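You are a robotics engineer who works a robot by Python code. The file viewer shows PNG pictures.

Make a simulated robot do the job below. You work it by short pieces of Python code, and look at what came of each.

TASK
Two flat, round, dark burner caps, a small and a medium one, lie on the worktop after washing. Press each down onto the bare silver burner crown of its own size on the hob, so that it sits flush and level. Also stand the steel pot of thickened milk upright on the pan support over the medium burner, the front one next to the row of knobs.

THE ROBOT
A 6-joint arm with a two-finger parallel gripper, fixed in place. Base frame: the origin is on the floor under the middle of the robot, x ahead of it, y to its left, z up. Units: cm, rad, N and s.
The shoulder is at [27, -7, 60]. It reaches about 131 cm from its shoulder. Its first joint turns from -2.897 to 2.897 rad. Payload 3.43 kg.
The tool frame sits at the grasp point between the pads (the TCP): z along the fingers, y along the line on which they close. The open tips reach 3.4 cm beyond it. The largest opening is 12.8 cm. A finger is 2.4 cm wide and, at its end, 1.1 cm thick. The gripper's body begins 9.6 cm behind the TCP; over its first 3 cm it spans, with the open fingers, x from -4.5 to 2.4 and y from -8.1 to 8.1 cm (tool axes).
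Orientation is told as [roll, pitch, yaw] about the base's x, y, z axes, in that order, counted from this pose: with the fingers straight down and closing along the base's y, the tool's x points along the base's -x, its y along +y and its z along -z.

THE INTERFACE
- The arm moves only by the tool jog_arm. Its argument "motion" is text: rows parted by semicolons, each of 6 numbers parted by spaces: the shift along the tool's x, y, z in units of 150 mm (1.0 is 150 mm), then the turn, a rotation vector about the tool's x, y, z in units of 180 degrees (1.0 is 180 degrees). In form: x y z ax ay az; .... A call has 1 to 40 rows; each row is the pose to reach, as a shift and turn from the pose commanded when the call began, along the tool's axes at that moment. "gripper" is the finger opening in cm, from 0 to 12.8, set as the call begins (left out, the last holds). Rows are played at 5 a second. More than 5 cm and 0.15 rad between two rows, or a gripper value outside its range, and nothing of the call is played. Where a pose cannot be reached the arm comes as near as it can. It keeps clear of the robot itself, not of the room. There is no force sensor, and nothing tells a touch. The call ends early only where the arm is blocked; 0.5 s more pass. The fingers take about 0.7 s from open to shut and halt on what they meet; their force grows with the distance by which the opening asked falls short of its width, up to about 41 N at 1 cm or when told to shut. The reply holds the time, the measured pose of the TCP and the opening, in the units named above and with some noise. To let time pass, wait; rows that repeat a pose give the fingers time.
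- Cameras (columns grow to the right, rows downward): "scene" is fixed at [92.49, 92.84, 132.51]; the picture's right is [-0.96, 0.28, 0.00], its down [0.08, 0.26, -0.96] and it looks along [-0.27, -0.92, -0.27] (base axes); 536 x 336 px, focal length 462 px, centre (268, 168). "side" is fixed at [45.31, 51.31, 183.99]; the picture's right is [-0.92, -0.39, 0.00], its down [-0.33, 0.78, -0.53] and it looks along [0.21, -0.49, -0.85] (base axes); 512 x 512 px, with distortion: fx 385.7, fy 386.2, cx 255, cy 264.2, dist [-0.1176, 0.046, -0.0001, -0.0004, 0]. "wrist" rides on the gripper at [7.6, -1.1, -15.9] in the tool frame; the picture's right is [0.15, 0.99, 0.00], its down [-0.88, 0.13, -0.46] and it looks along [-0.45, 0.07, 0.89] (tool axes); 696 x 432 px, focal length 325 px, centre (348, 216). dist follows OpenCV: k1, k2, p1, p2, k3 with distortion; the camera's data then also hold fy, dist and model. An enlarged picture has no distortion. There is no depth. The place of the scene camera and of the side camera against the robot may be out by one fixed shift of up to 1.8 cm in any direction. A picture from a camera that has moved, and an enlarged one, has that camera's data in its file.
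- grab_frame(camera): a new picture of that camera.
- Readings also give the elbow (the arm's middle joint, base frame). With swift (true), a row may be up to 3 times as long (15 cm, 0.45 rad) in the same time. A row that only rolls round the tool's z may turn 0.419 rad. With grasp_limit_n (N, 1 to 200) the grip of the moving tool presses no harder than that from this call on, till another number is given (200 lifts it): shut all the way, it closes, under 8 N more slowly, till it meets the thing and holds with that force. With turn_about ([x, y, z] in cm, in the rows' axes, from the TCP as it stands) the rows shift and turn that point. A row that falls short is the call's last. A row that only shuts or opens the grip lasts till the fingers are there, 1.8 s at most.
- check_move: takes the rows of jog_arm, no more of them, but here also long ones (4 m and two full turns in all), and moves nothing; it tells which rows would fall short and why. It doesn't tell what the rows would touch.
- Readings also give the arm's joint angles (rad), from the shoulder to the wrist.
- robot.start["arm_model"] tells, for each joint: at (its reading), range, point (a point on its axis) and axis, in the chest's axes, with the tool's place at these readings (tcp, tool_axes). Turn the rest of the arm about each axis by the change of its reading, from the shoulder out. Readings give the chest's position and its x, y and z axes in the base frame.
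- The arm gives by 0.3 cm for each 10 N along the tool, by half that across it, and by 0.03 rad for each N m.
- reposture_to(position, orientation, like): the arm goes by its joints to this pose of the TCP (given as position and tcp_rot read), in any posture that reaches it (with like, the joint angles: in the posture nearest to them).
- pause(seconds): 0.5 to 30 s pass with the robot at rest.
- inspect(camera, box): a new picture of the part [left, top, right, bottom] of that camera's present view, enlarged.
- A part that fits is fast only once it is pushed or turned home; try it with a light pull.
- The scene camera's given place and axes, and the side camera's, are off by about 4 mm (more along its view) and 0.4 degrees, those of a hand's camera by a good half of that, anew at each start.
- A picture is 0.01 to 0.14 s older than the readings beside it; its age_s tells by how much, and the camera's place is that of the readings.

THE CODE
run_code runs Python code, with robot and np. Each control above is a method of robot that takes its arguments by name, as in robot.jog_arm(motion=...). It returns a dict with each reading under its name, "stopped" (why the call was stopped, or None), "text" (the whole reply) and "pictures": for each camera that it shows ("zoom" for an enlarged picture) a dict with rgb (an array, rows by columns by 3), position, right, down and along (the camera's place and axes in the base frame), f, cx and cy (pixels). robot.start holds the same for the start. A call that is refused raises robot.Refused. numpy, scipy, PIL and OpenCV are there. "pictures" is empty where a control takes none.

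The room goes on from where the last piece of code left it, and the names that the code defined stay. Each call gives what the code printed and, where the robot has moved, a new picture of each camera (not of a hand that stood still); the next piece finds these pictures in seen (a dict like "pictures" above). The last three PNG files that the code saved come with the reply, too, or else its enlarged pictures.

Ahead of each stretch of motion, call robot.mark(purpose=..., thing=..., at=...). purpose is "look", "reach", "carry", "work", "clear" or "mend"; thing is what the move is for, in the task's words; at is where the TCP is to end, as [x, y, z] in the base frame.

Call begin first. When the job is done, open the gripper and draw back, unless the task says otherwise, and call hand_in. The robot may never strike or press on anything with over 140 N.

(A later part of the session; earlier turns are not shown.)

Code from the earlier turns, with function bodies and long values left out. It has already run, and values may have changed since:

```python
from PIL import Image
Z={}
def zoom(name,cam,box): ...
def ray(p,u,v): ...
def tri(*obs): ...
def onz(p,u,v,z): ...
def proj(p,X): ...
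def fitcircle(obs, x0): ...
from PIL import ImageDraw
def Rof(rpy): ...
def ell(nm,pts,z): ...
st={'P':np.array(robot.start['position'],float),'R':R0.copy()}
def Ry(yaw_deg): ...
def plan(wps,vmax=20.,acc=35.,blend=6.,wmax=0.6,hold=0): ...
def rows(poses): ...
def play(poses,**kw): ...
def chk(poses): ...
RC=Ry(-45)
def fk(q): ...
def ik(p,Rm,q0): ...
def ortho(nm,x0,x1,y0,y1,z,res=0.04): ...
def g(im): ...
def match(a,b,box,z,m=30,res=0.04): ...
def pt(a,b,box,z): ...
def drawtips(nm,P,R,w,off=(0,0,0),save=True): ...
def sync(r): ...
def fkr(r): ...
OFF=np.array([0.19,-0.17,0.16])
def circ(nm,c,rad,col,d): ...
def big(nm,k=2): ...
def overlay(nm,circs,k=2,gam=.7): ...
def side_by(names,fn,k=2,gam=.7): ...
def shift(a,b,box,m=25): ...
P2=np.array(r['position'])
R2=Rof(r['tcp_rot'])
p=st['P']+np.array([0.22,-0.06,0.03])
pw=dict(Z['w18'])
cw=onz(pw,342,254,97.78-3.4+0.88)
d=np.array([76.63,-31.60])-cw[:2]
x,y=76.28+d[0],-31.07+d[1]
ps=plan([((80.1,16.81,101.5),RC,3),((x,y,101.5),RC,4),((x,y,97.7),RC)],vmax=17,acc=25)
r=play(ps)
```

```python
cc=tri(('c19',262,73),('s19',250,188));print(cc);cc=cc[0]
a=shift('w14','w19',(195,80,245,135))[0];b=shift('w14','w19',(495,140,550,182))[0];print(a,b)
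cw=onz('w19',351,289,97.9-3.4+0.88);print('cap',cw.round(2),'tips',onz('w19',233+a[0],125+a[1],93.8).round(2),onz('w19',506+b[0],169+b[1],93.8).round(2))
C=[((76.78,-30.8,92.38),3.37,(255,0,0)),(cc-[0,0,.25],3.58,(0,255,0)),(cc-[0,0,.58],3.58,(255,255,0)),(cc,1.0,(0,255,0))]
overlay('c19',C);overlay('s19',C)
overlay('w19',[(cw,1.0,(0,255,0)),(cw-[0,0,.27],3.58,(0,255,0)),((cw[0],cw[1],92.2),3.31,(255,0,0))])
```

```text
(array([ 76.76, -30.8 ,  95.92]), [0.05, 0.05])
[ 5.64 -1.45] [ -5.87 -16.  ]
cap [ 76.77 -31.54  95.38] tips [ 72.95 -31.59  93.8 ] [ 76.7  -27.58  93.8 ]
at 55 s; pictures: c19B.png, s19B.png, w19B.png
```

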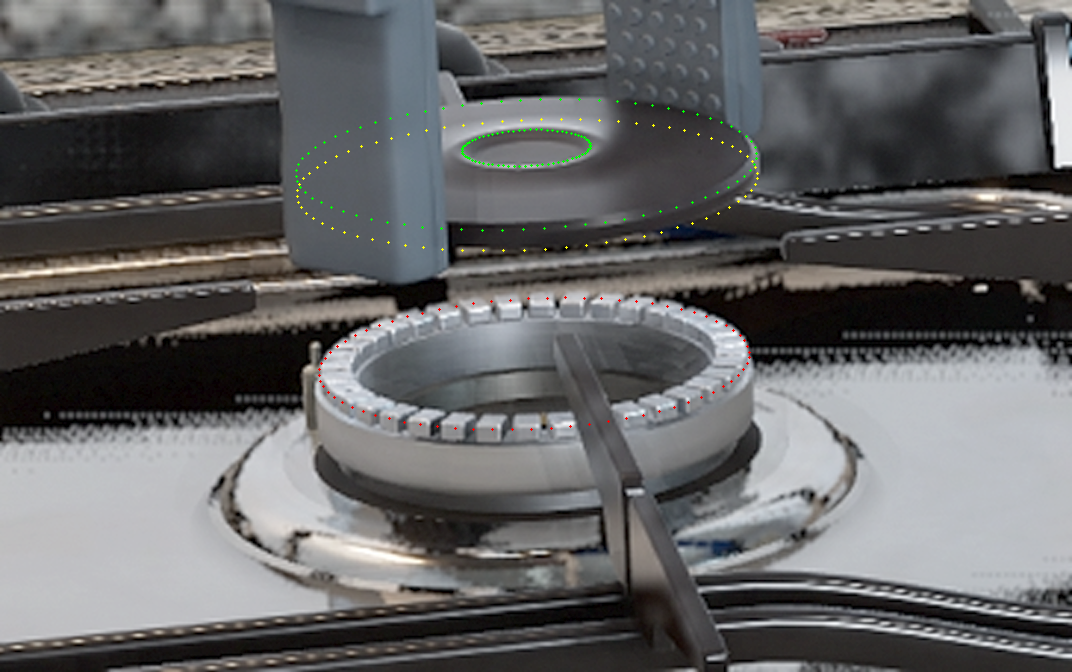

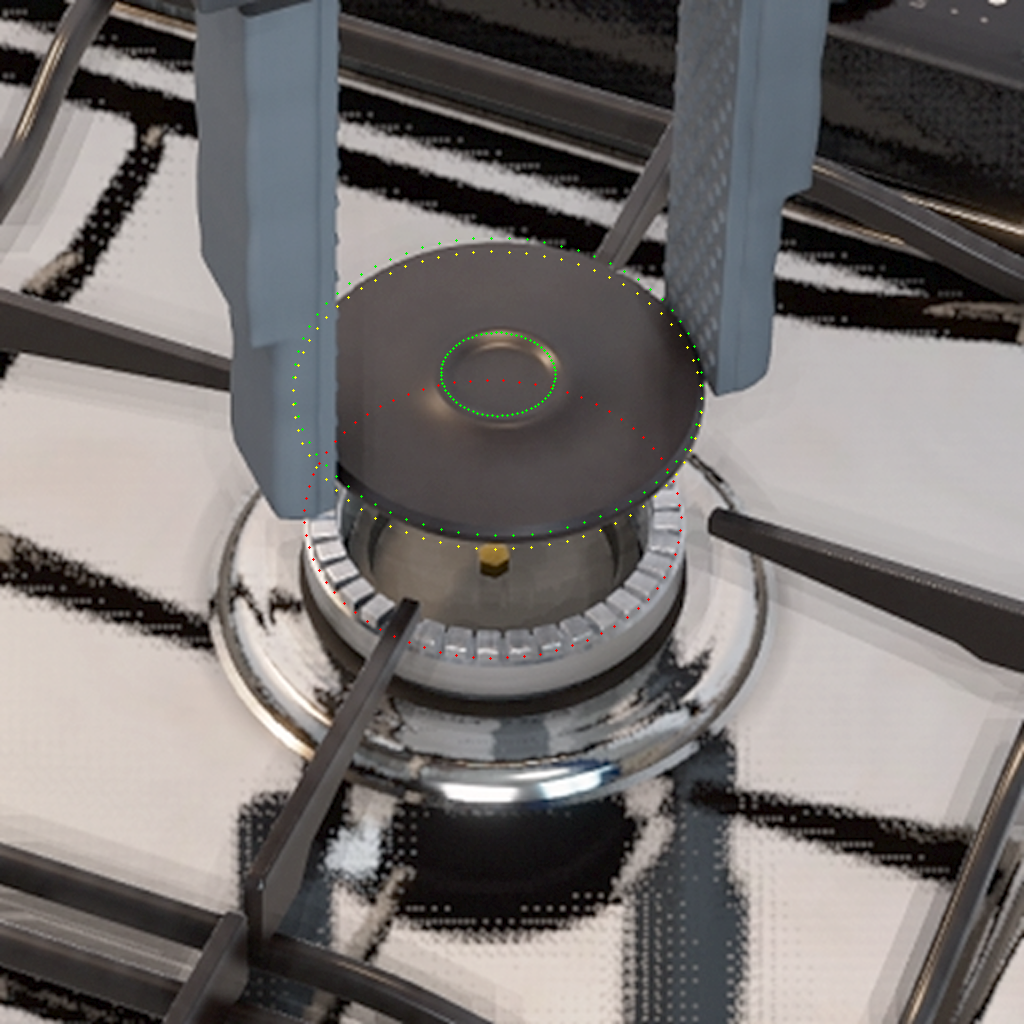

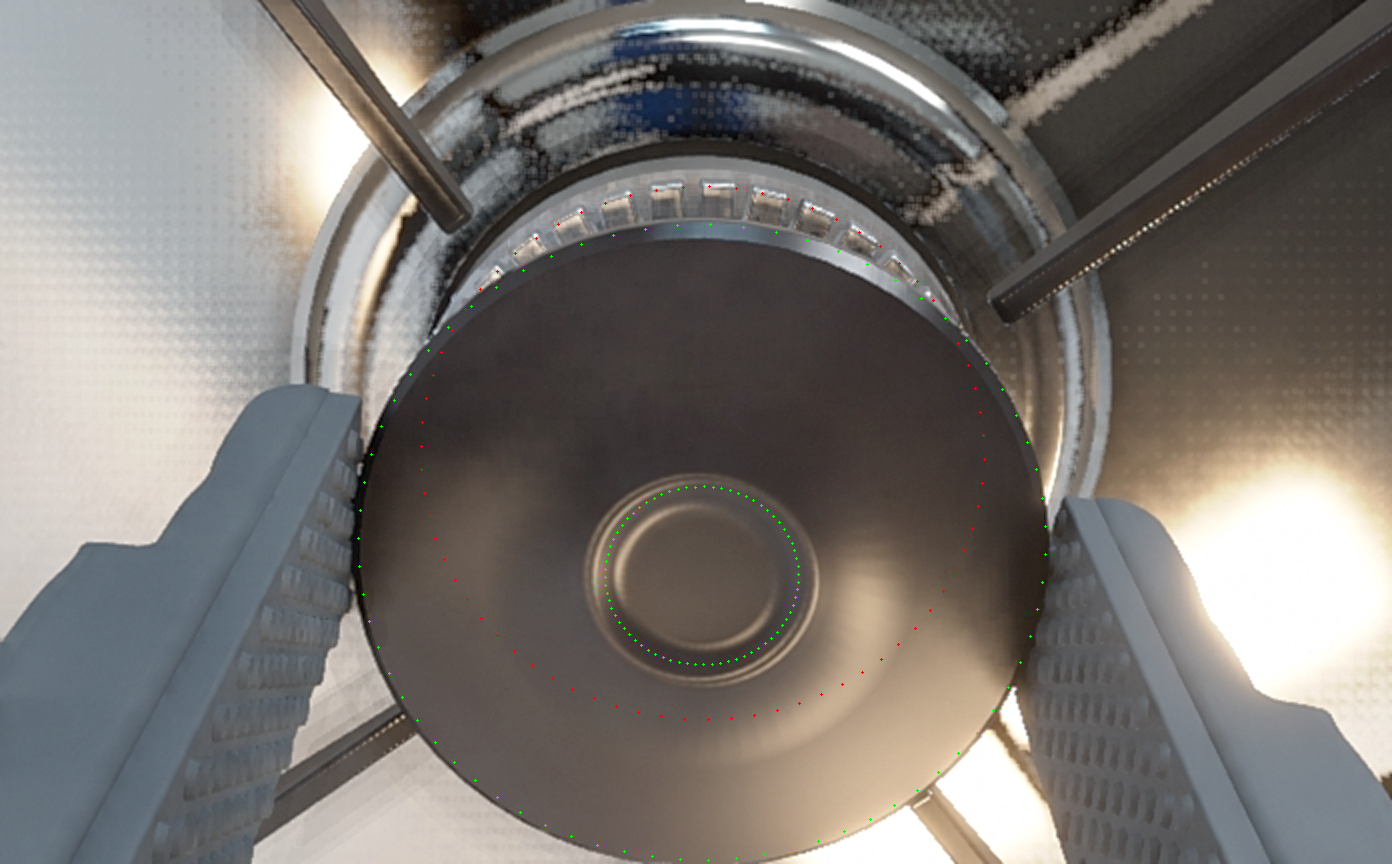

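```python
x,y=st['P'][0]+0.08,st['P'][1]-0.08
zs=[97.5,97.0,96.4,95.8,95.3,94.95,94.65,94.45]
r=play([(np.array([x,y,z]),RC) for z in zs])
zoom('w20','wrist',[230,100,462,244])
zoom('c20','scene',[166,168,226,206])
zoom('s20','side',[238,155,294,211])
side_by(['c_large','c20'],'cmp.png')
```

```text
cmd [ 76.59 -31.24  94.45] [ 0.     0.    -0.785] | got [76.83, -31.52, 95.16] [0.0, 0.002, -0.787] w 7.1 t 56.7 stopped None
w20 (432, 696, 3) {'position': array([ 70.49, -26.85, 111.18]), 'right': array([0.5968, 0.8024, 0.0029]), 'down': array([ 0.7143, -0.533 ,  0.4536]), 'along': array([ 0.3655, -0.2687, -0.8911]), 'f': 975.5, 'cx': 354.0, 'cy': 348.0, 'age_s': 0.038}
c20 (336, 536, 3) {'position': array([ 92.49,  92.84, 132.51]), 'right': array([-0.9585,  0.285 ,  0.    ]), 'down': array([ 0.0781,  0.2626, -0.9617]), 'along': array([-0.2741, -0.9218, -0.274 ]), 'f': 4081.3, 'cx': 904.6, 'cy': 0.0, 'age_s': 0.024}
s20 (512, 512, 3) {'position': array([ 45.31,  51.31, 183.99]), 'right': array([-0.9199, -0.3921,  0.    ]), 'down': array([-0.3329,  0.7811, -0.5282]), 'along': array([ 0.2071, -0.4859, -0.8491]), 'f': 3468.1, 'cx': 155.8, 'cy': 990.9, 'age_s': 0.048}
at 57 s; pictures: scene, wrist, side, c20.png, s20.png, cmp.png
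```

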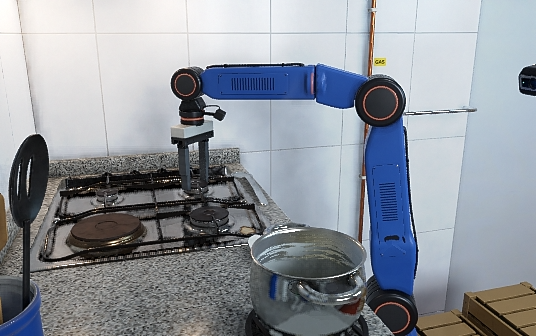

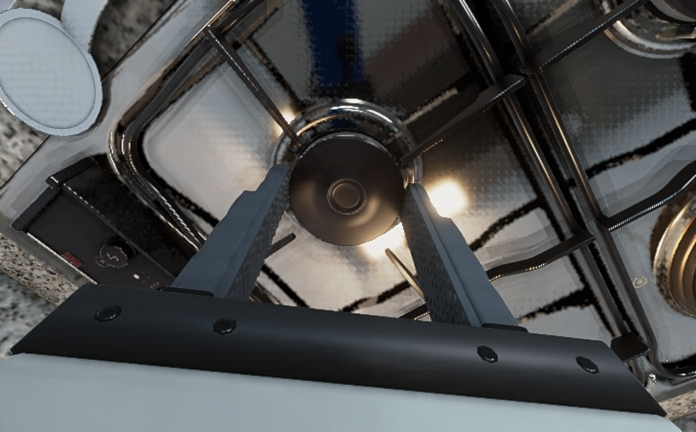

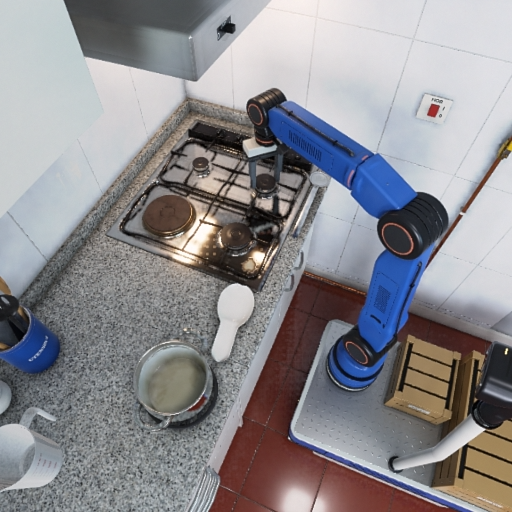

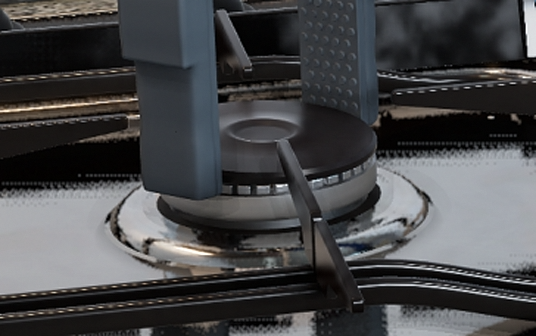

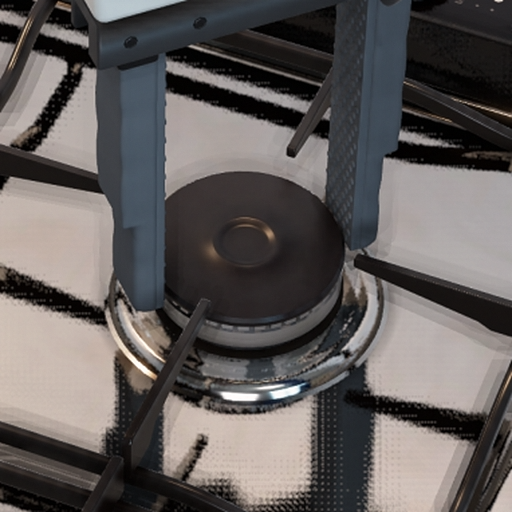

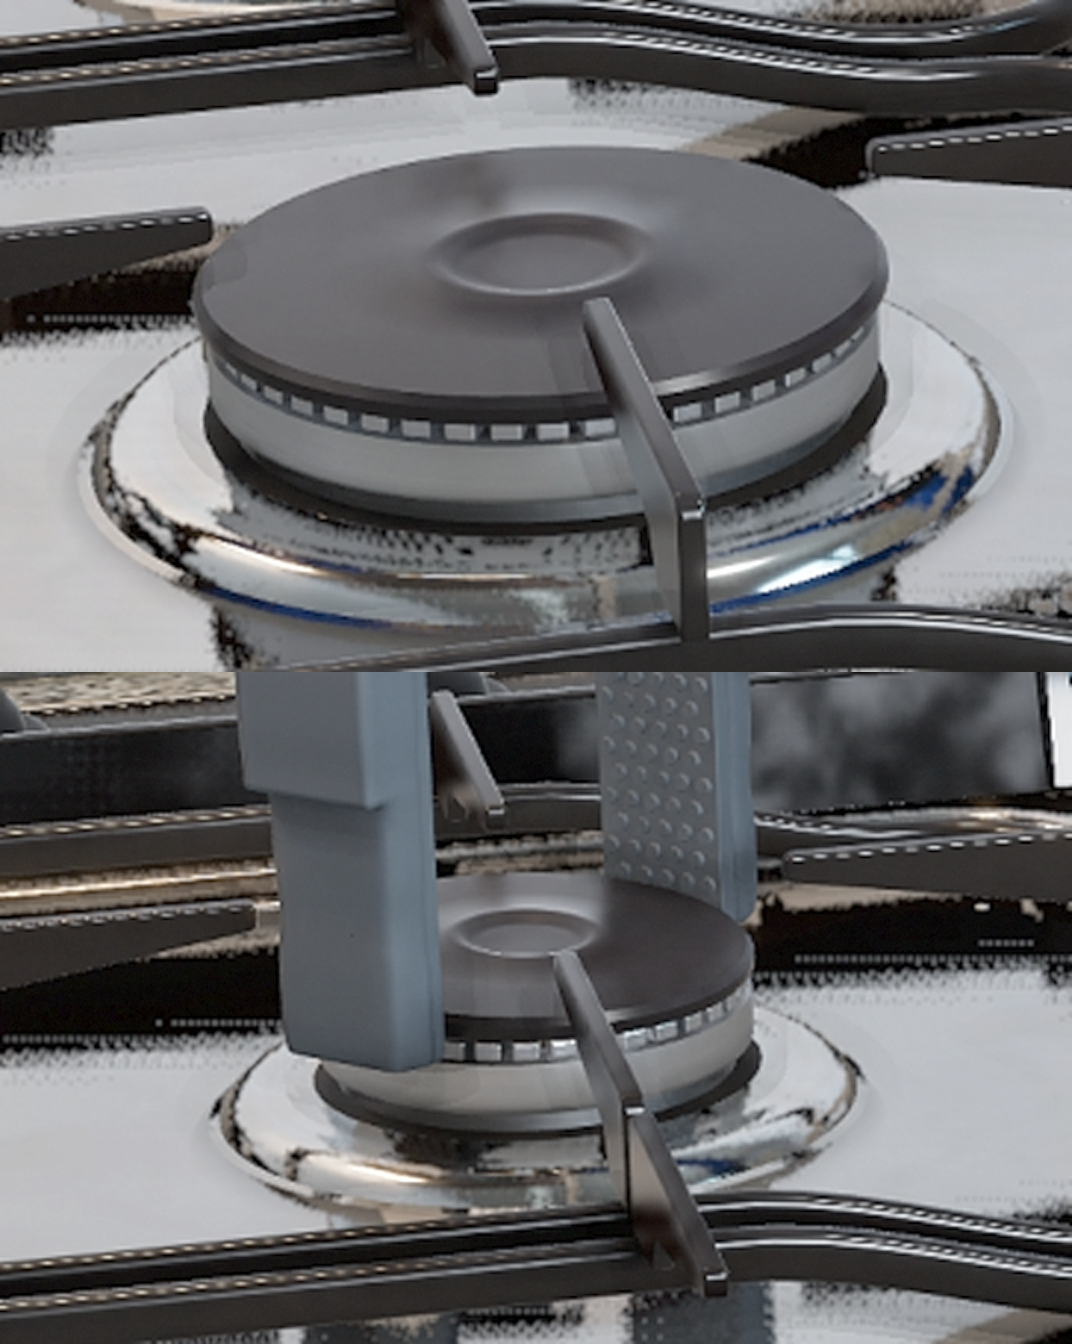

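```python
cc=tri(('c20',262,130),('s20',245,241));print(cc);cc=cc[0]
C=[((76.78,-30.8,92.38),3.37,(255,0,0)),(cc-[0,0,.25],3.58,(0,255,0)),(cc,1.0,(0,255,0))]
overlay('c20',C);overlay('s20',C)
side_by(['w20'],'w20B.png')
```

```text
(array([ 76.89, -30.87,  93.17]), [0.02, 0.02])
at 57 s; pictures: c20B.png, s20B.png, w20B.png
```

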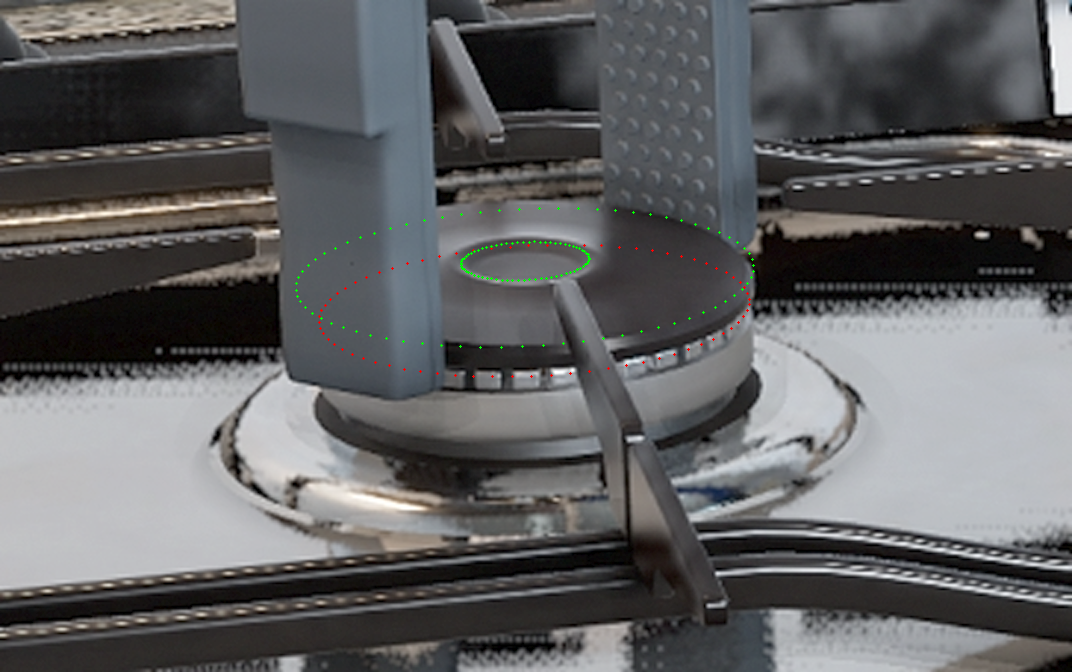

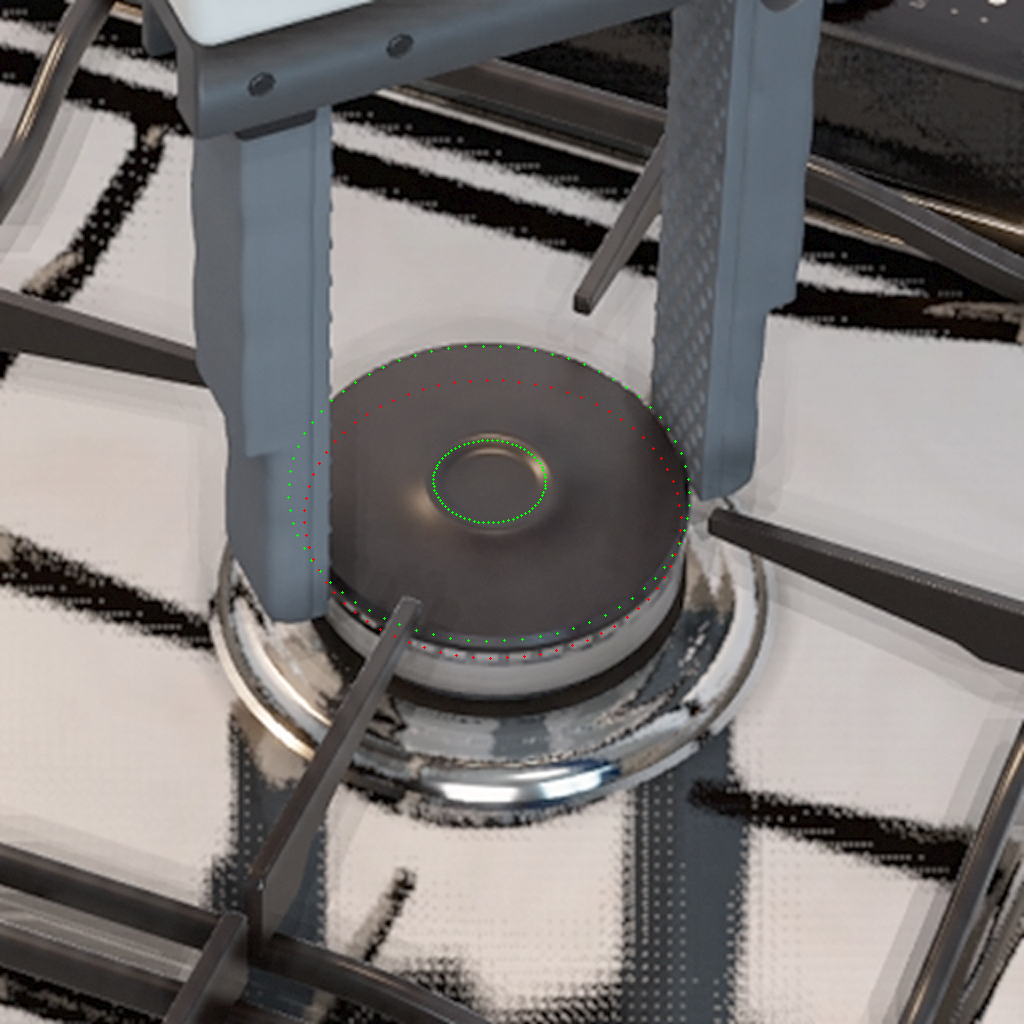

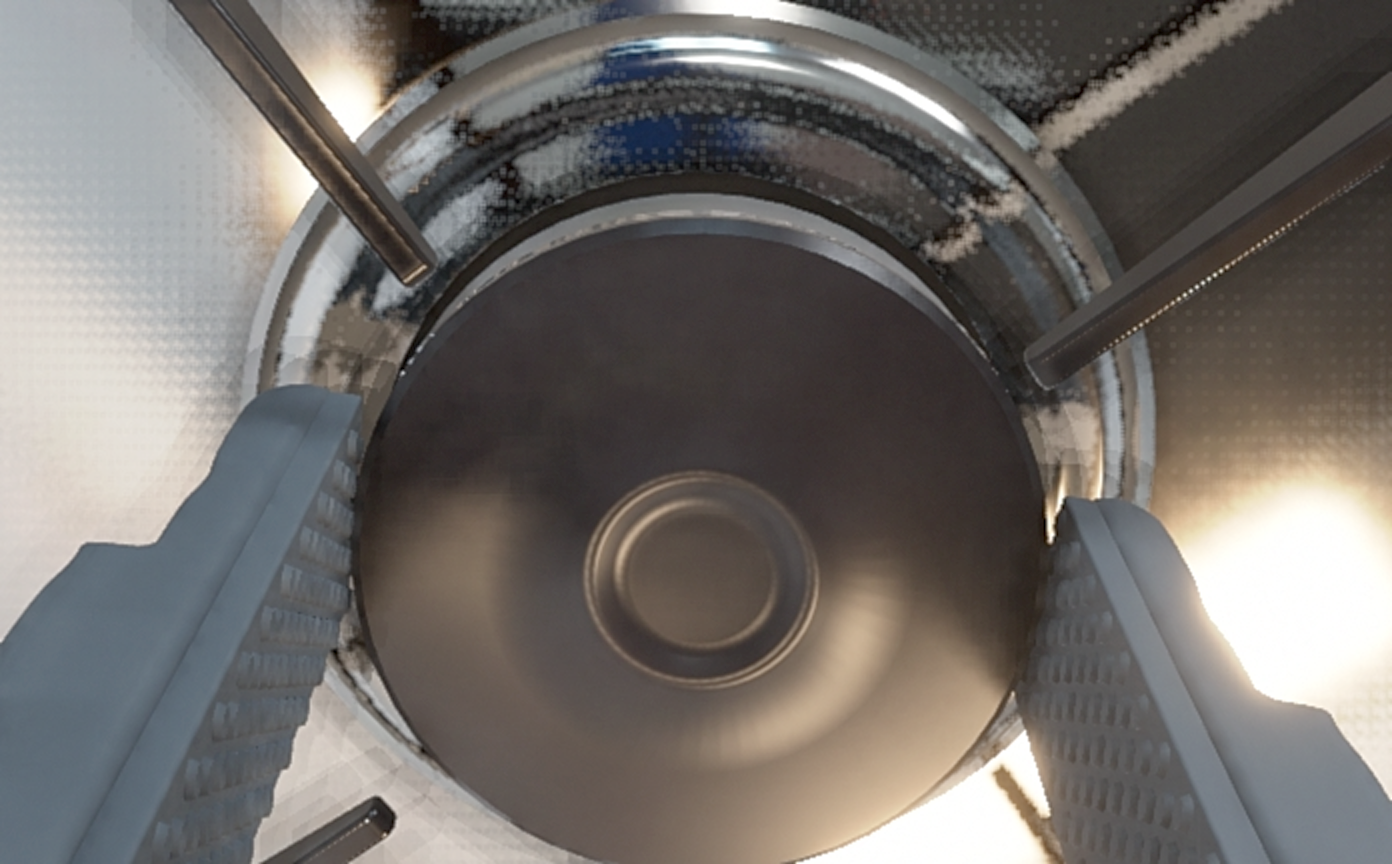

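```python
robot.mark(purpose='mend',thing='medium burner cap',at=[76.6,-31.35,95.0])
x,y=st['P'][:2]
pts=[(x-0.03,y+0.03,94.75),(x-0.12,y+0.10,94.8),(x-0.2,y+0.17,94.75),(x-0.17,y+0.14,94.55),(x-0.14,y+0.12,94.4)]
r=play([(np.array(p),RC) for p in pts])
zoom('w21','wrist',[230,100,462,244])
zoom('c21','scene',[166,168,226,206])
zoom('s21','side',[238,155,294,211])
side_by(['c20','c21'],'cmp.png')
a=shift('c20','c21',(225,112,300,140))[0];b=shift('s20','s21',(208,212,282,272))[0]
print(tri(('c21',262+a[0],130+a[1]),('s21',245+b[0],241+b[1])))
```

```text
cmd [ 76.45 -31.12  94.4 ] [ 0.     0.    -0.785] | got [76.64, -31.19, 95.0] [-0.003, 0.003, -0.785] w 7.1 t 57.8 stopped None
w21 (432, 696, 3) {'position': array([ 70.52, -26.65, 110.91]), 'right': array([ 0.5957,  0.8031, -0.0041]), 'down': array([ 0.7176, -0.5299,  0.4519]), 'along': array([ 0.3607, -0.2722, -0.892 ]), 'f': 975.5, 'cx': 354.0, 'cy': 348.0, 'age_s': 0.036}
c21 (336, 536, 3) {'position': array([ 92.49,  92.84, 132.51]), 'right': array([-0.9585,  0.285 ,  0.    ]), 'down': array([ 0.0781,  0.2626, -0.9617]), 'along': array([-0.2741, -0.9218, -0.274 ]), 'f': 4081.3, 'cx': 904.6, 'cy': 0.0, 'age_s': 0.022}
s21 (512, 512, 3) {'position': array([ 45.31,  51.31, 183.99]), 'right': array([-0.9199, -0.3921,  0.    ]), 'down': array([-0.3329,  0.7811, -0.5282]), 'along': array([ 0.2071, -0.4859, -0.8491]), 'f': 3468.1, 'cx': 155.8, 'cy': 990.9, 'age_s': 0.046}
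(array([ 76.78, -30.68,  93.01]), [0.01, 0.01])
at 58 s; pictures: scene, wrist, side, c21.png, s21.png, cmp.png
```

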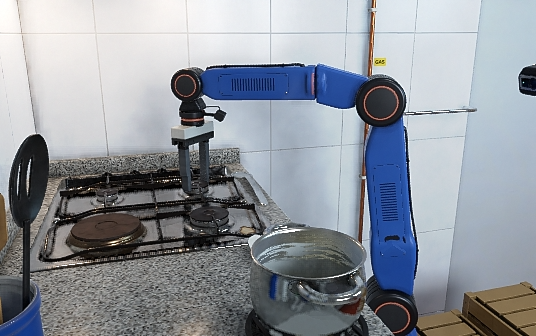

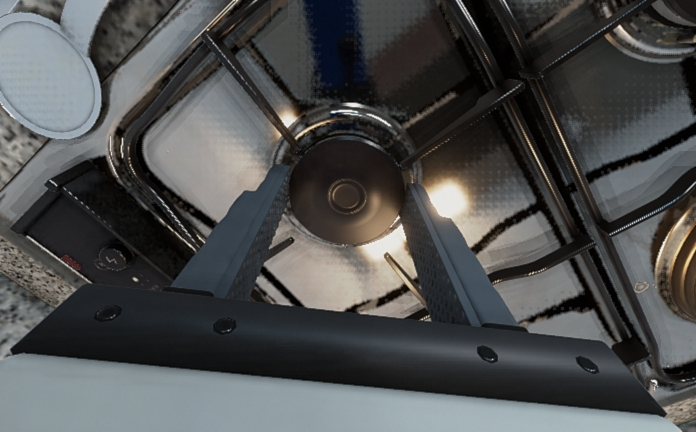

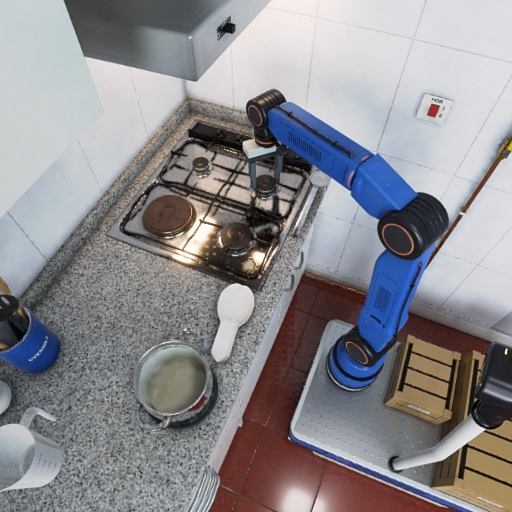

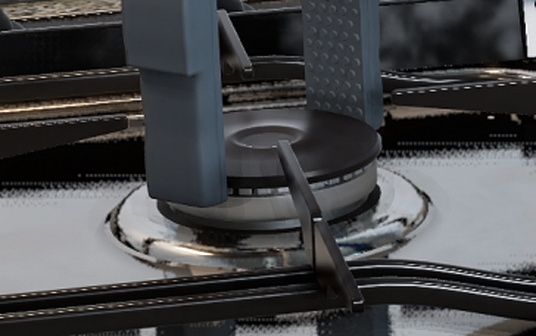

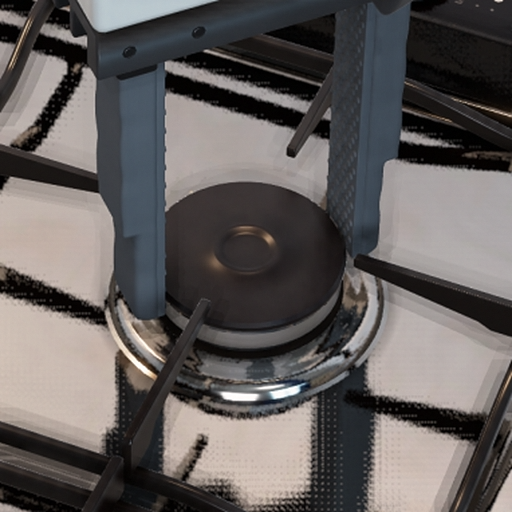

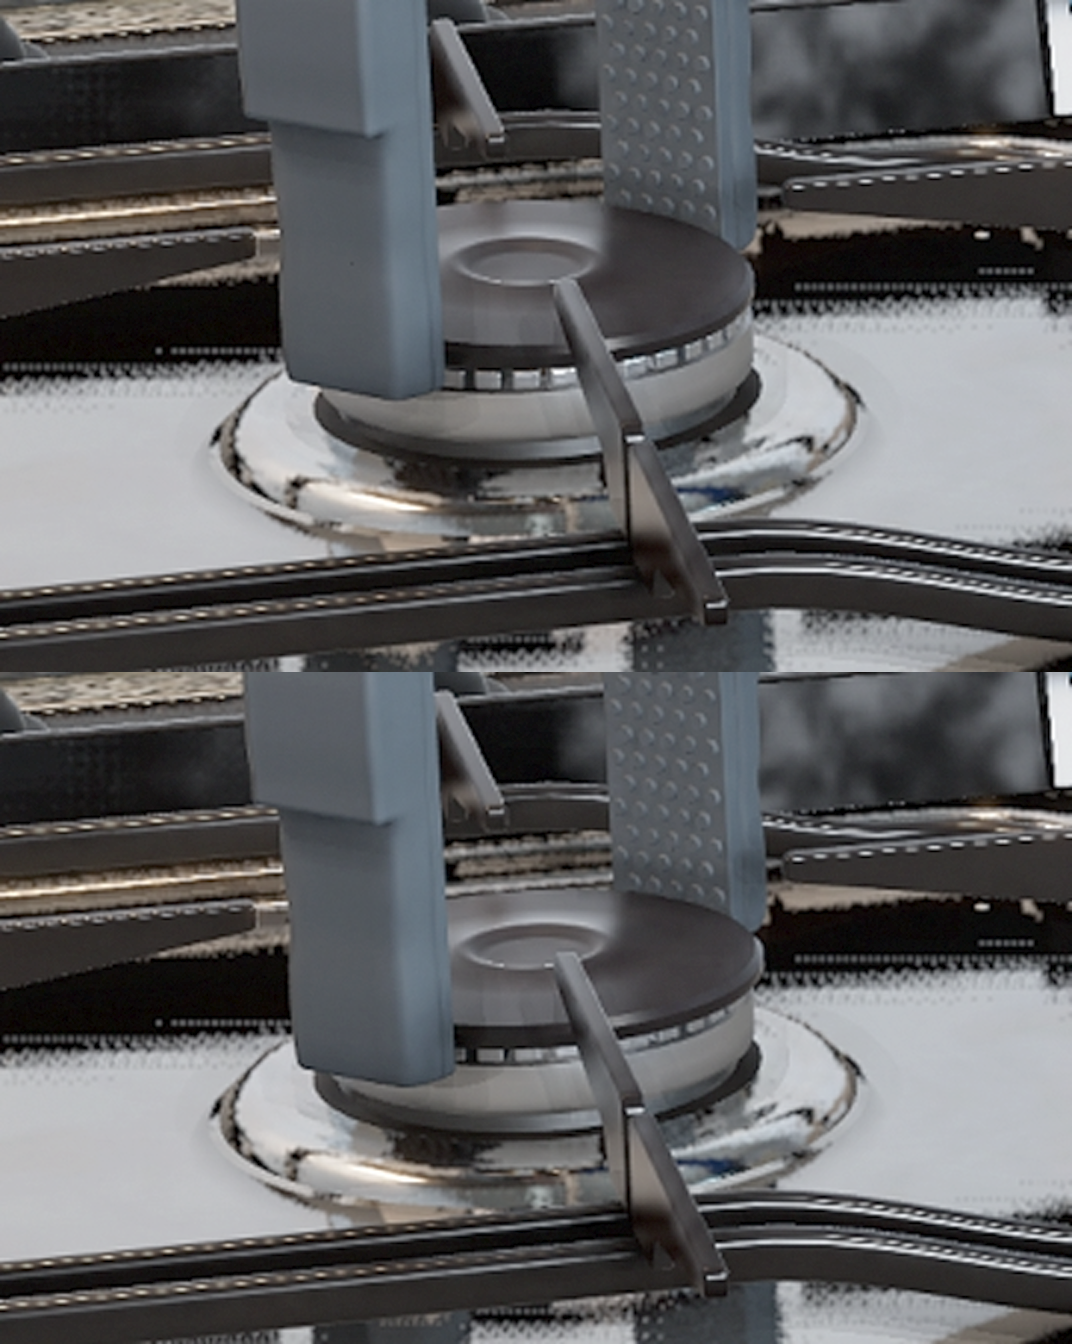

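```python
robot.mark(purpose='work',thing='medium burner cap',at=[76.65,-31.3,95.9])
x,y=76.47,-31.15
r=play([(np.array([x,y,z]),RC) for z in (94.75,94.82,94.87,95.6,96.5,96.95)],gripper=8.6,grasp_limit_n=200)
zoom('c22','scene',[166,168,226,206]);zoom('s22','side',[238,155,294,211])
r=play([(np.array([x,y,z]),RC) for z in (97.0,96.95,96.8,96.45,96.05,95.6,95.1,94.6,94.35,94.35)],gripper=0)
zoom('c23','scene',[166,168,226,206]);zoom('s23','side',[238,155,294,211])
side_by(['c22','c23'],'cmp.png')
print('release',shift('c21','c22',(335,125,390,175),m=10),shift('s21','s22',(215,300,330,335),m=10))
print('press',shift('c21','c23',(335,125,390,175),m=10),shift('s21','s23',(215,300,330,335),m=10))
for n in ['c8','c10','c11','c_smallcap']: print(n,shift('c5',n,(325,160,362,196),m=10))
for n in ['s8','s10','s11']: print(n,shift('s5',n,(230,288,330,318),m=10))
```

```text
cmd [ 76.47 -31.15  96.95] [ 0.     0.    -0.785] | got [76.75, -31.24, 97.14] [-0.003, 0.001, -0.785] w 8.64 t 59.5 stopped None
c22 (336, 536, 3) {'position': array([ 92.49,  92.84, 132.51]), 'right': array([-0.9585,  0.285 ,  0.    ]), 'down': array([ 0.0781,  0.2626, -0.9617]), 'along': array([-0.2741, -0.9218, -0.274 ]), 'f': 4081.3, 'cx': 904.6, 'cy': 0.0, 'age_s': 0.035}
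s22 (512, 512, 3) {'position': array([ 45.31,  51.31, 183.99]), 'right': array([-0.9199, -0.3921,  0.    ]), 'down': array([-0.3329,  0.7811, -0.5282]), 'along': array([ 0.2071, -0.4859, -0.8491]), 'f': 3468.1, 'cx': 155.8, 'cy': 990.9, 'age_s': 0.026}
cmd [ 76.47 -31.15  94.35] [ 0.     0.    -0.785] | got [76.45, -31.49, 95.76] [0.0, 0.0, -0.785] w 0.02 t 62.4 stopped None
c23 (336, 536, 3) {'position': array([ 92.49,  92.84, 132.51]), 'right': array([-0.9585,  0.285 ,  0.    ]), 'down': array([ 0.0781,  0.2626, -0.9617]), 'along': array([-0.2741, -0.9218, -0.274 ]), 'f': 4081.3, 'cx': 904.6, 'cy': 0.0, 'age_s': 0.045}
s23 (512, 512, 3) {'position': array([ 45.31,  51.31, 183.99]), 'right': array([-0.9199, -0.3921,  0.    ]), 'down': array([-0.3329,  0.7811, -0.5282]), 'along': array([ 0.2071, -0.4859, -0.8491]), 'f': 3468.1, 'cx': 155.8, 'cy': 990.9, 'age_s': 0.036}
release (array([-0.02, -0.19], dtype=float32), 0.89) (array([ 0.01, -0.19], dtype=float32), 0.99)
press (array([-0.13, -0.04], dtype=float32), 0.8) (array([-0.35, -0.14], dtype=float32), 0.95)
c8 (array([-0.19, -0.31], dtype=float32), 0.9)
c10 (array([-1.48, -1.5 ], dtype=float32), 0.78)
c11 (array([ 0.06, -0.23], dtype=float32), 0.64)
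c_smallcap (array([-0.36, -0.78], dtype=float32), 0.57)
s8 (array([-0.04, -0.32], dtype=float32), 0.97)
s10 (array([-0.1 , -0.86], dtype=float32), 0.87)
s11 (array([ 1.13, -0.66], dtype=float32), 0.97)
at 62 s; pictures: scene, wrist, side, c23.png, s23.png, cmp.png
```

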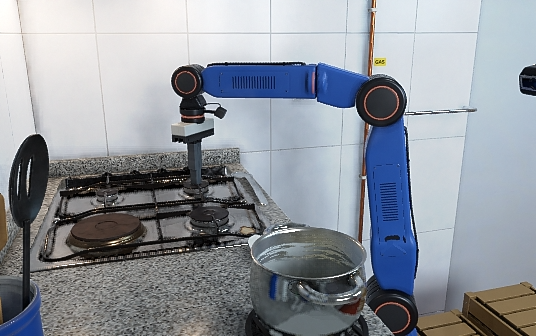

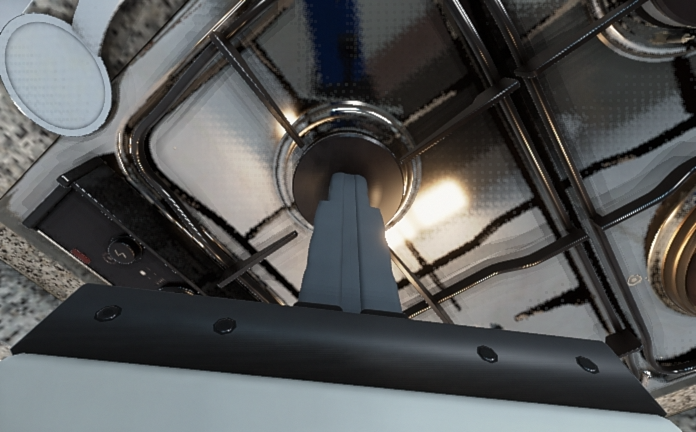

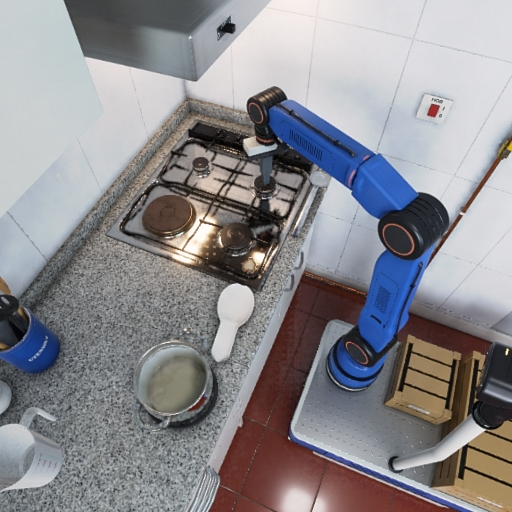

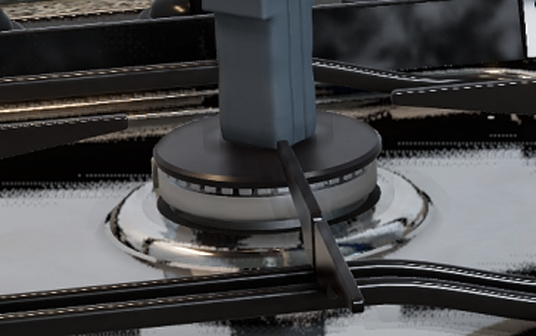

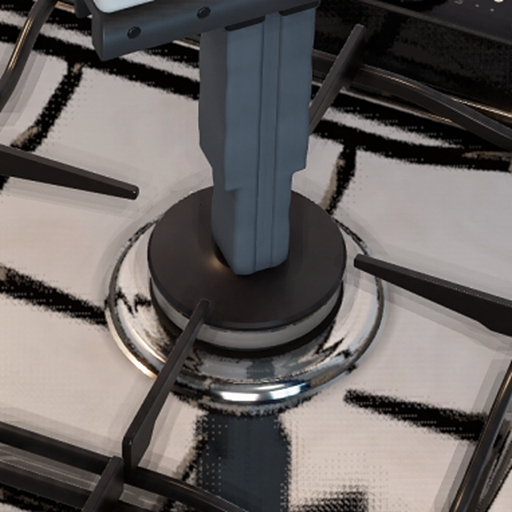

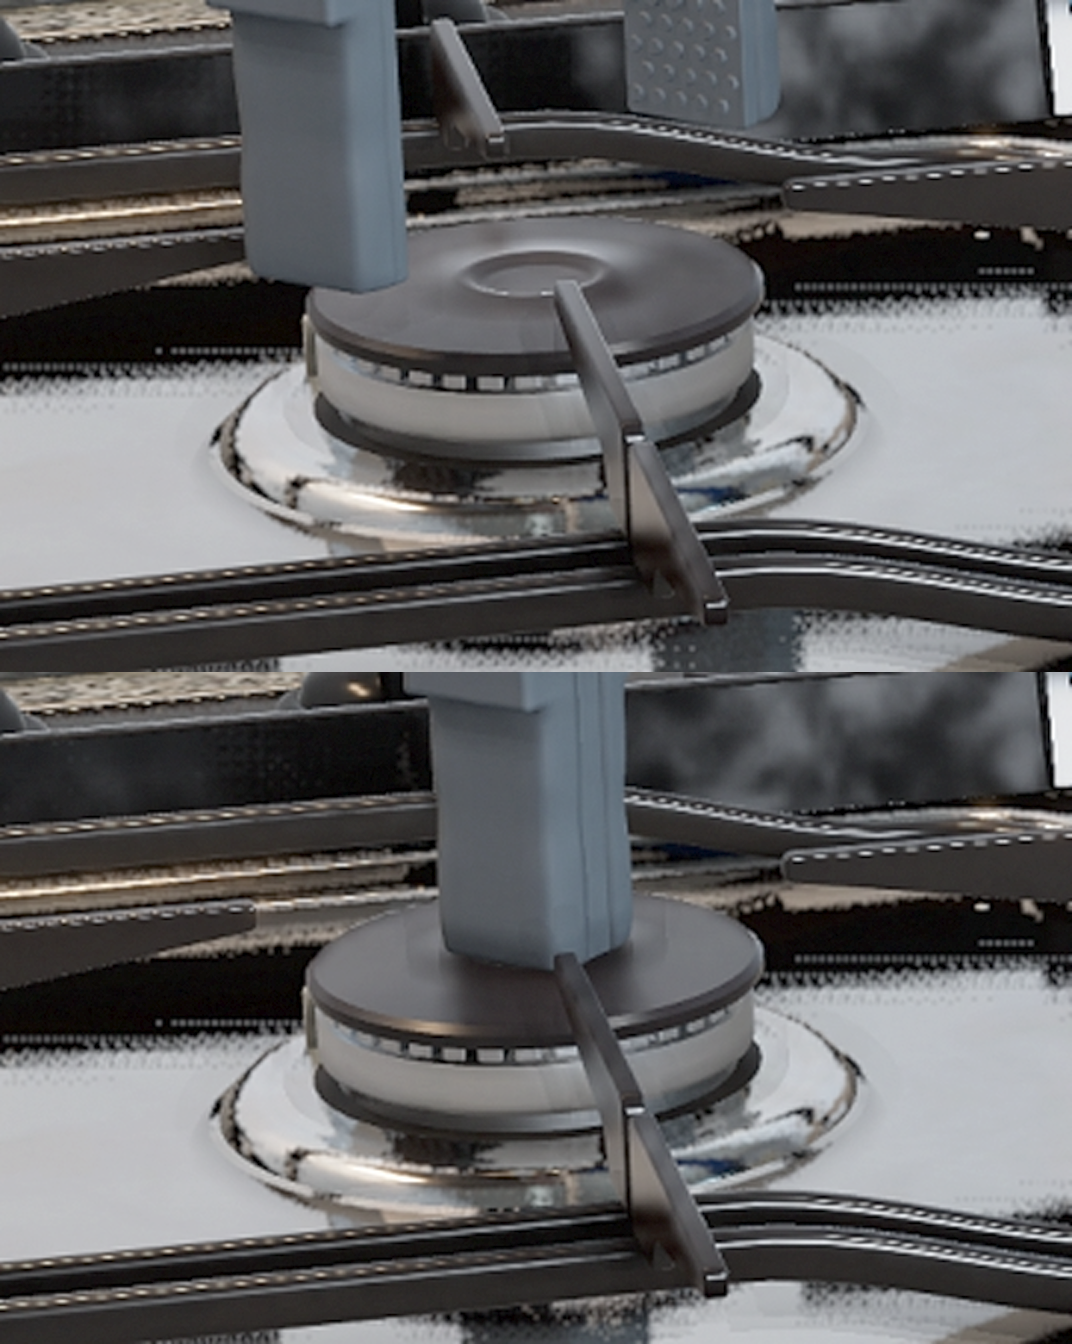

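```python
zoom('pL','scene',[225,235,300,336]);zoom('pR','scene',[320,235,395,336]);zoom('s_pot2','side',[125,322,230,432])
def grid(nm,k=2,gam=.8,step=50):
    n=big(nm,k);im=Image.fromarray((255*(Z[n]['rgb']/255.)**gam).astype(np.uint8));d=ImageDraw.Draw(im)
    im.save(n+'.png');return n
for n in ['pL','pR','s_pot2']: grid(n)
```

```text
pL (336, 536, 3) {'position': array([ 92.49,  92.84, 132.51]), 'right': array([-0.9585,  0.285 ,  0.    ]), 'down': array([ 0.0781,  0.2626, -0.9617]), 'along': array([-0.2741, -0.9218, -0.274 ]), 'f': 1535.5, 'cx': 286.3, 'cy': -222.9, 'age_s': 0.045}
pR (336, 536, 3) {'position': array([ 92.49,  92.84, 132.51]), 'right': array([-0.9585,  0.285 ,  0.    ]), 'down': array([ 0.0781,  0.2626, -0.9617]), 'along': array([-0.2741, -0.9218, -0.274 ]), 'f': 1535.5, 'cx': -29.7, 'cy': -222.9, 'age_s': 0.045}
s_pot2 (512, 512, 3) {'position': array([ 45.31,  51.31, 183.99]), 'right': array([-0.9199, -0.3921,  0.    ]), 'down': array([-0.3329,  0.7811, -0.5282]), 'along': array([ 0.2071, -0.4859, -0.8491]), 'f': 1711.2, 'cx': 609.7, 'cy': -257.1, 'age_s': 0.036}
at 62 s; pictures: pLB.png, pRB.png, s_pot2B.png
```

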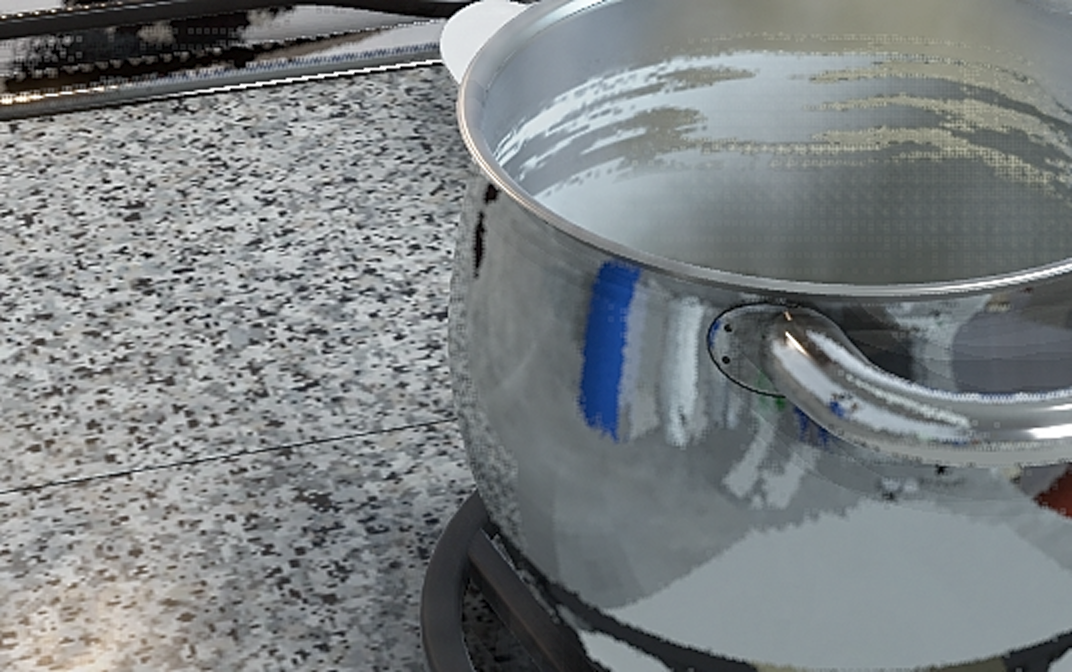

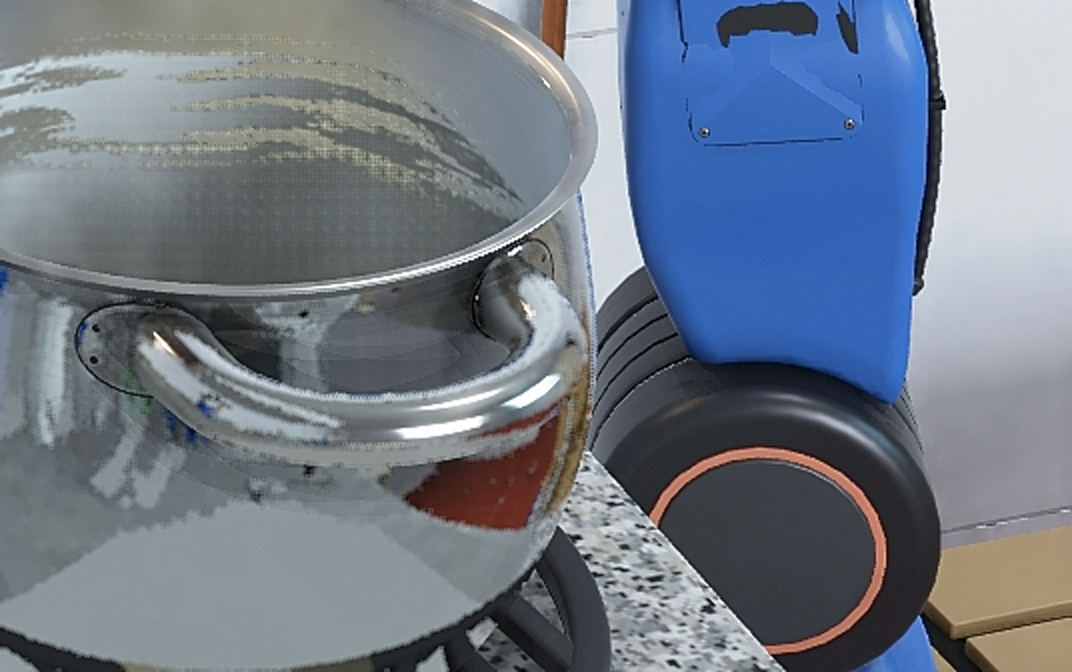

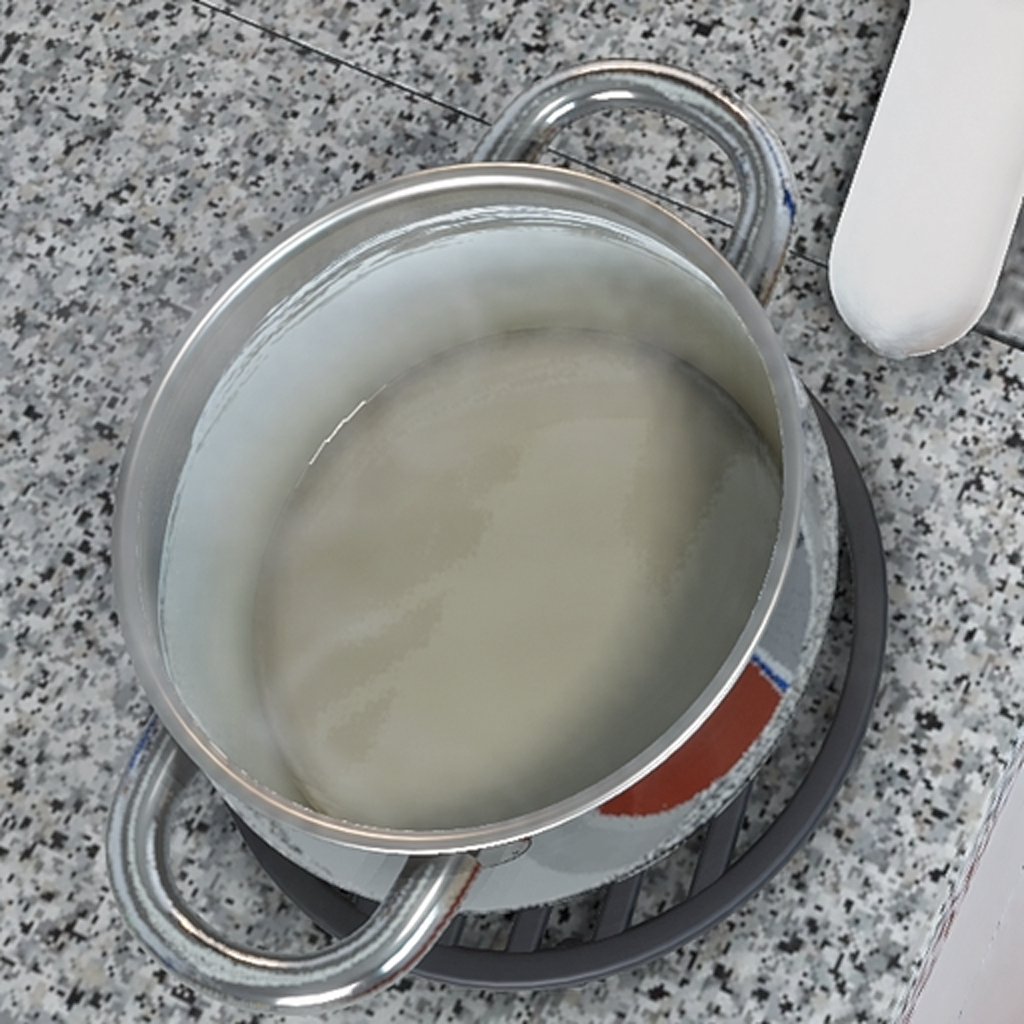

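```python
rim,e=fitcircle([('s_pot2B',[(500,161),(112,530),(400,852),(804,480),(700,222),(160,718),(700,733),(240,277),(560,828)]),('pLB',[(457,112),(840,297),(600,253),(500,190)]),('pRB',[(598,125),(550,222),(400,280),(540,42)])],[70,38,103.6,8]);print('rim',rim,e)
print('rim inner',ell('s_pot2B',[(500,180),(137,530),(400,830),(783,480),(690,238),(690,713)],rim[2]))
sil=[('pLB',u,v) for u,v in [(470,172),(461,210),(453,260),(448,320),(451,380),(462,440),(478,490),(500,535),(540,580)]]+[('pRB',u,v) for u,v in [(581,195),(590,250),(596,320),(596,390),(586,450),(570,500),(545,552),(500,600)]]+[('s_pot2B',u,v) for u,v in [(838,530),(820,640),(770,745),(680,843),(580,893),(480,912)]]
zs=np.arange(103,91,-0.75)
for nm in ['pLB','pRB','s_pot2B']:
    rr=[min(np.hypot(*(onz(n,u,v,z)[:2]-rim[:2])) for n,u,v in sil if n==nm) for z in zs];print(nm,np.round(rr,2))
print(zs)
for z in (93,94,95,96,97):
    print('milk',z,ell('s_pot2B',[(550,328),(385,385),(310,465),(253,620),(290,785),(700,370),(778,450)],z))
for z in (90.8,91.3,91.8,92.3):
    print('trivet',z,ell('s_pot2B',[(887,610),(850,780),(740,905),(520,988),(330,935),(830,420)],z))
print('trivet',fitcircle([('s_pot2B',[(880,610),(842,775),(735,897),(520,975),(335,925),(826,425)]),('pLB',[(422,610),(440,540),(470,500)]),('pRB',[(608,640),(590,570),(565,535)])],[70,38,91.5,9]))
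print('handles',onz('s_pot2B',700,105,102.5).round(1),onz('s_pot2B',200,965,102.5).round(1))
print('handle roots',[onz('s_pot2B',u,v,102.2).round(1) for u,v in [(505,160),(745,285),(180,740),(440,865)]])
```

```text
rim [ 70.28  37.71 103.61   8.08] 0.17
rim inner (array([70.34, 37.64,  7.58]), np.float64(0.14))
pLB [7.93 7.75 7.85 8.01 8.13 8.28 8.26 8.25 8.22 8.02 7.81 7.4  6.89 6.52
 6.33 6.32]
pRB [7.95 7.86 8.05 8.15 8.36 8.35 8.47 8.43 8.33 8.19 7.98 7.49 7.06 6.79
 6.69 6.78]
s_pot2B [8.73 8.64 8.54 8.46 8.37 8.29 8.22 8.09 7.96 7.8  7.63 7.47 7.31 7.15
 7.   6.84]
[103.   102.25 101.5  100.75 100.    99.25  98.5   97.75  97.    96.25
  95.5   94.75  94.    93.25  92.5   91.75]
milk 93 (array([70.54, 37.7 ,  7.26]), np.float64(0.05))
milk 94 (array([70.26, 37.85,  7.18]), np.float64(0.05))
milk 95 (array([69.98, 38.  ,  7.1 ]), np.float64(0.05))
milk 96 (array([69.71, 38.15,  7.02]), np.float64(0.05))
milk 97 (array([69.43, 38.3 ,  6.94]), np.float64(0.05))
trivet 90.8 (array([70.46, 37.73,  9.01]), np.float64(0.12))
trivet 91.3 (array([70.33, 37.81,  8.96]), np.float64(0.12))
trivet 91.8 (array([70.19, 37.88,  8.91]), np.float64(0.12))
trivet 92.3 (array([70.06, 37.95,  8.86]), np.float64(0.12))
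trivet (array([70.26, 37.83, 91.93,  8.8 ]), np.float64(0.16))
handles [ 70.   26.7 102.5] [ 70.8  48.9 102.5]
handle roots [array([ 73.9,  29.8, 102.2]), array([ 66.9,  30.4, 102.2]), array([ 73.9,  45. , 102.2]), array([ 67.1,  45. , 102.2])]
at 62 s; pictures: none, as the robot has not moved
```

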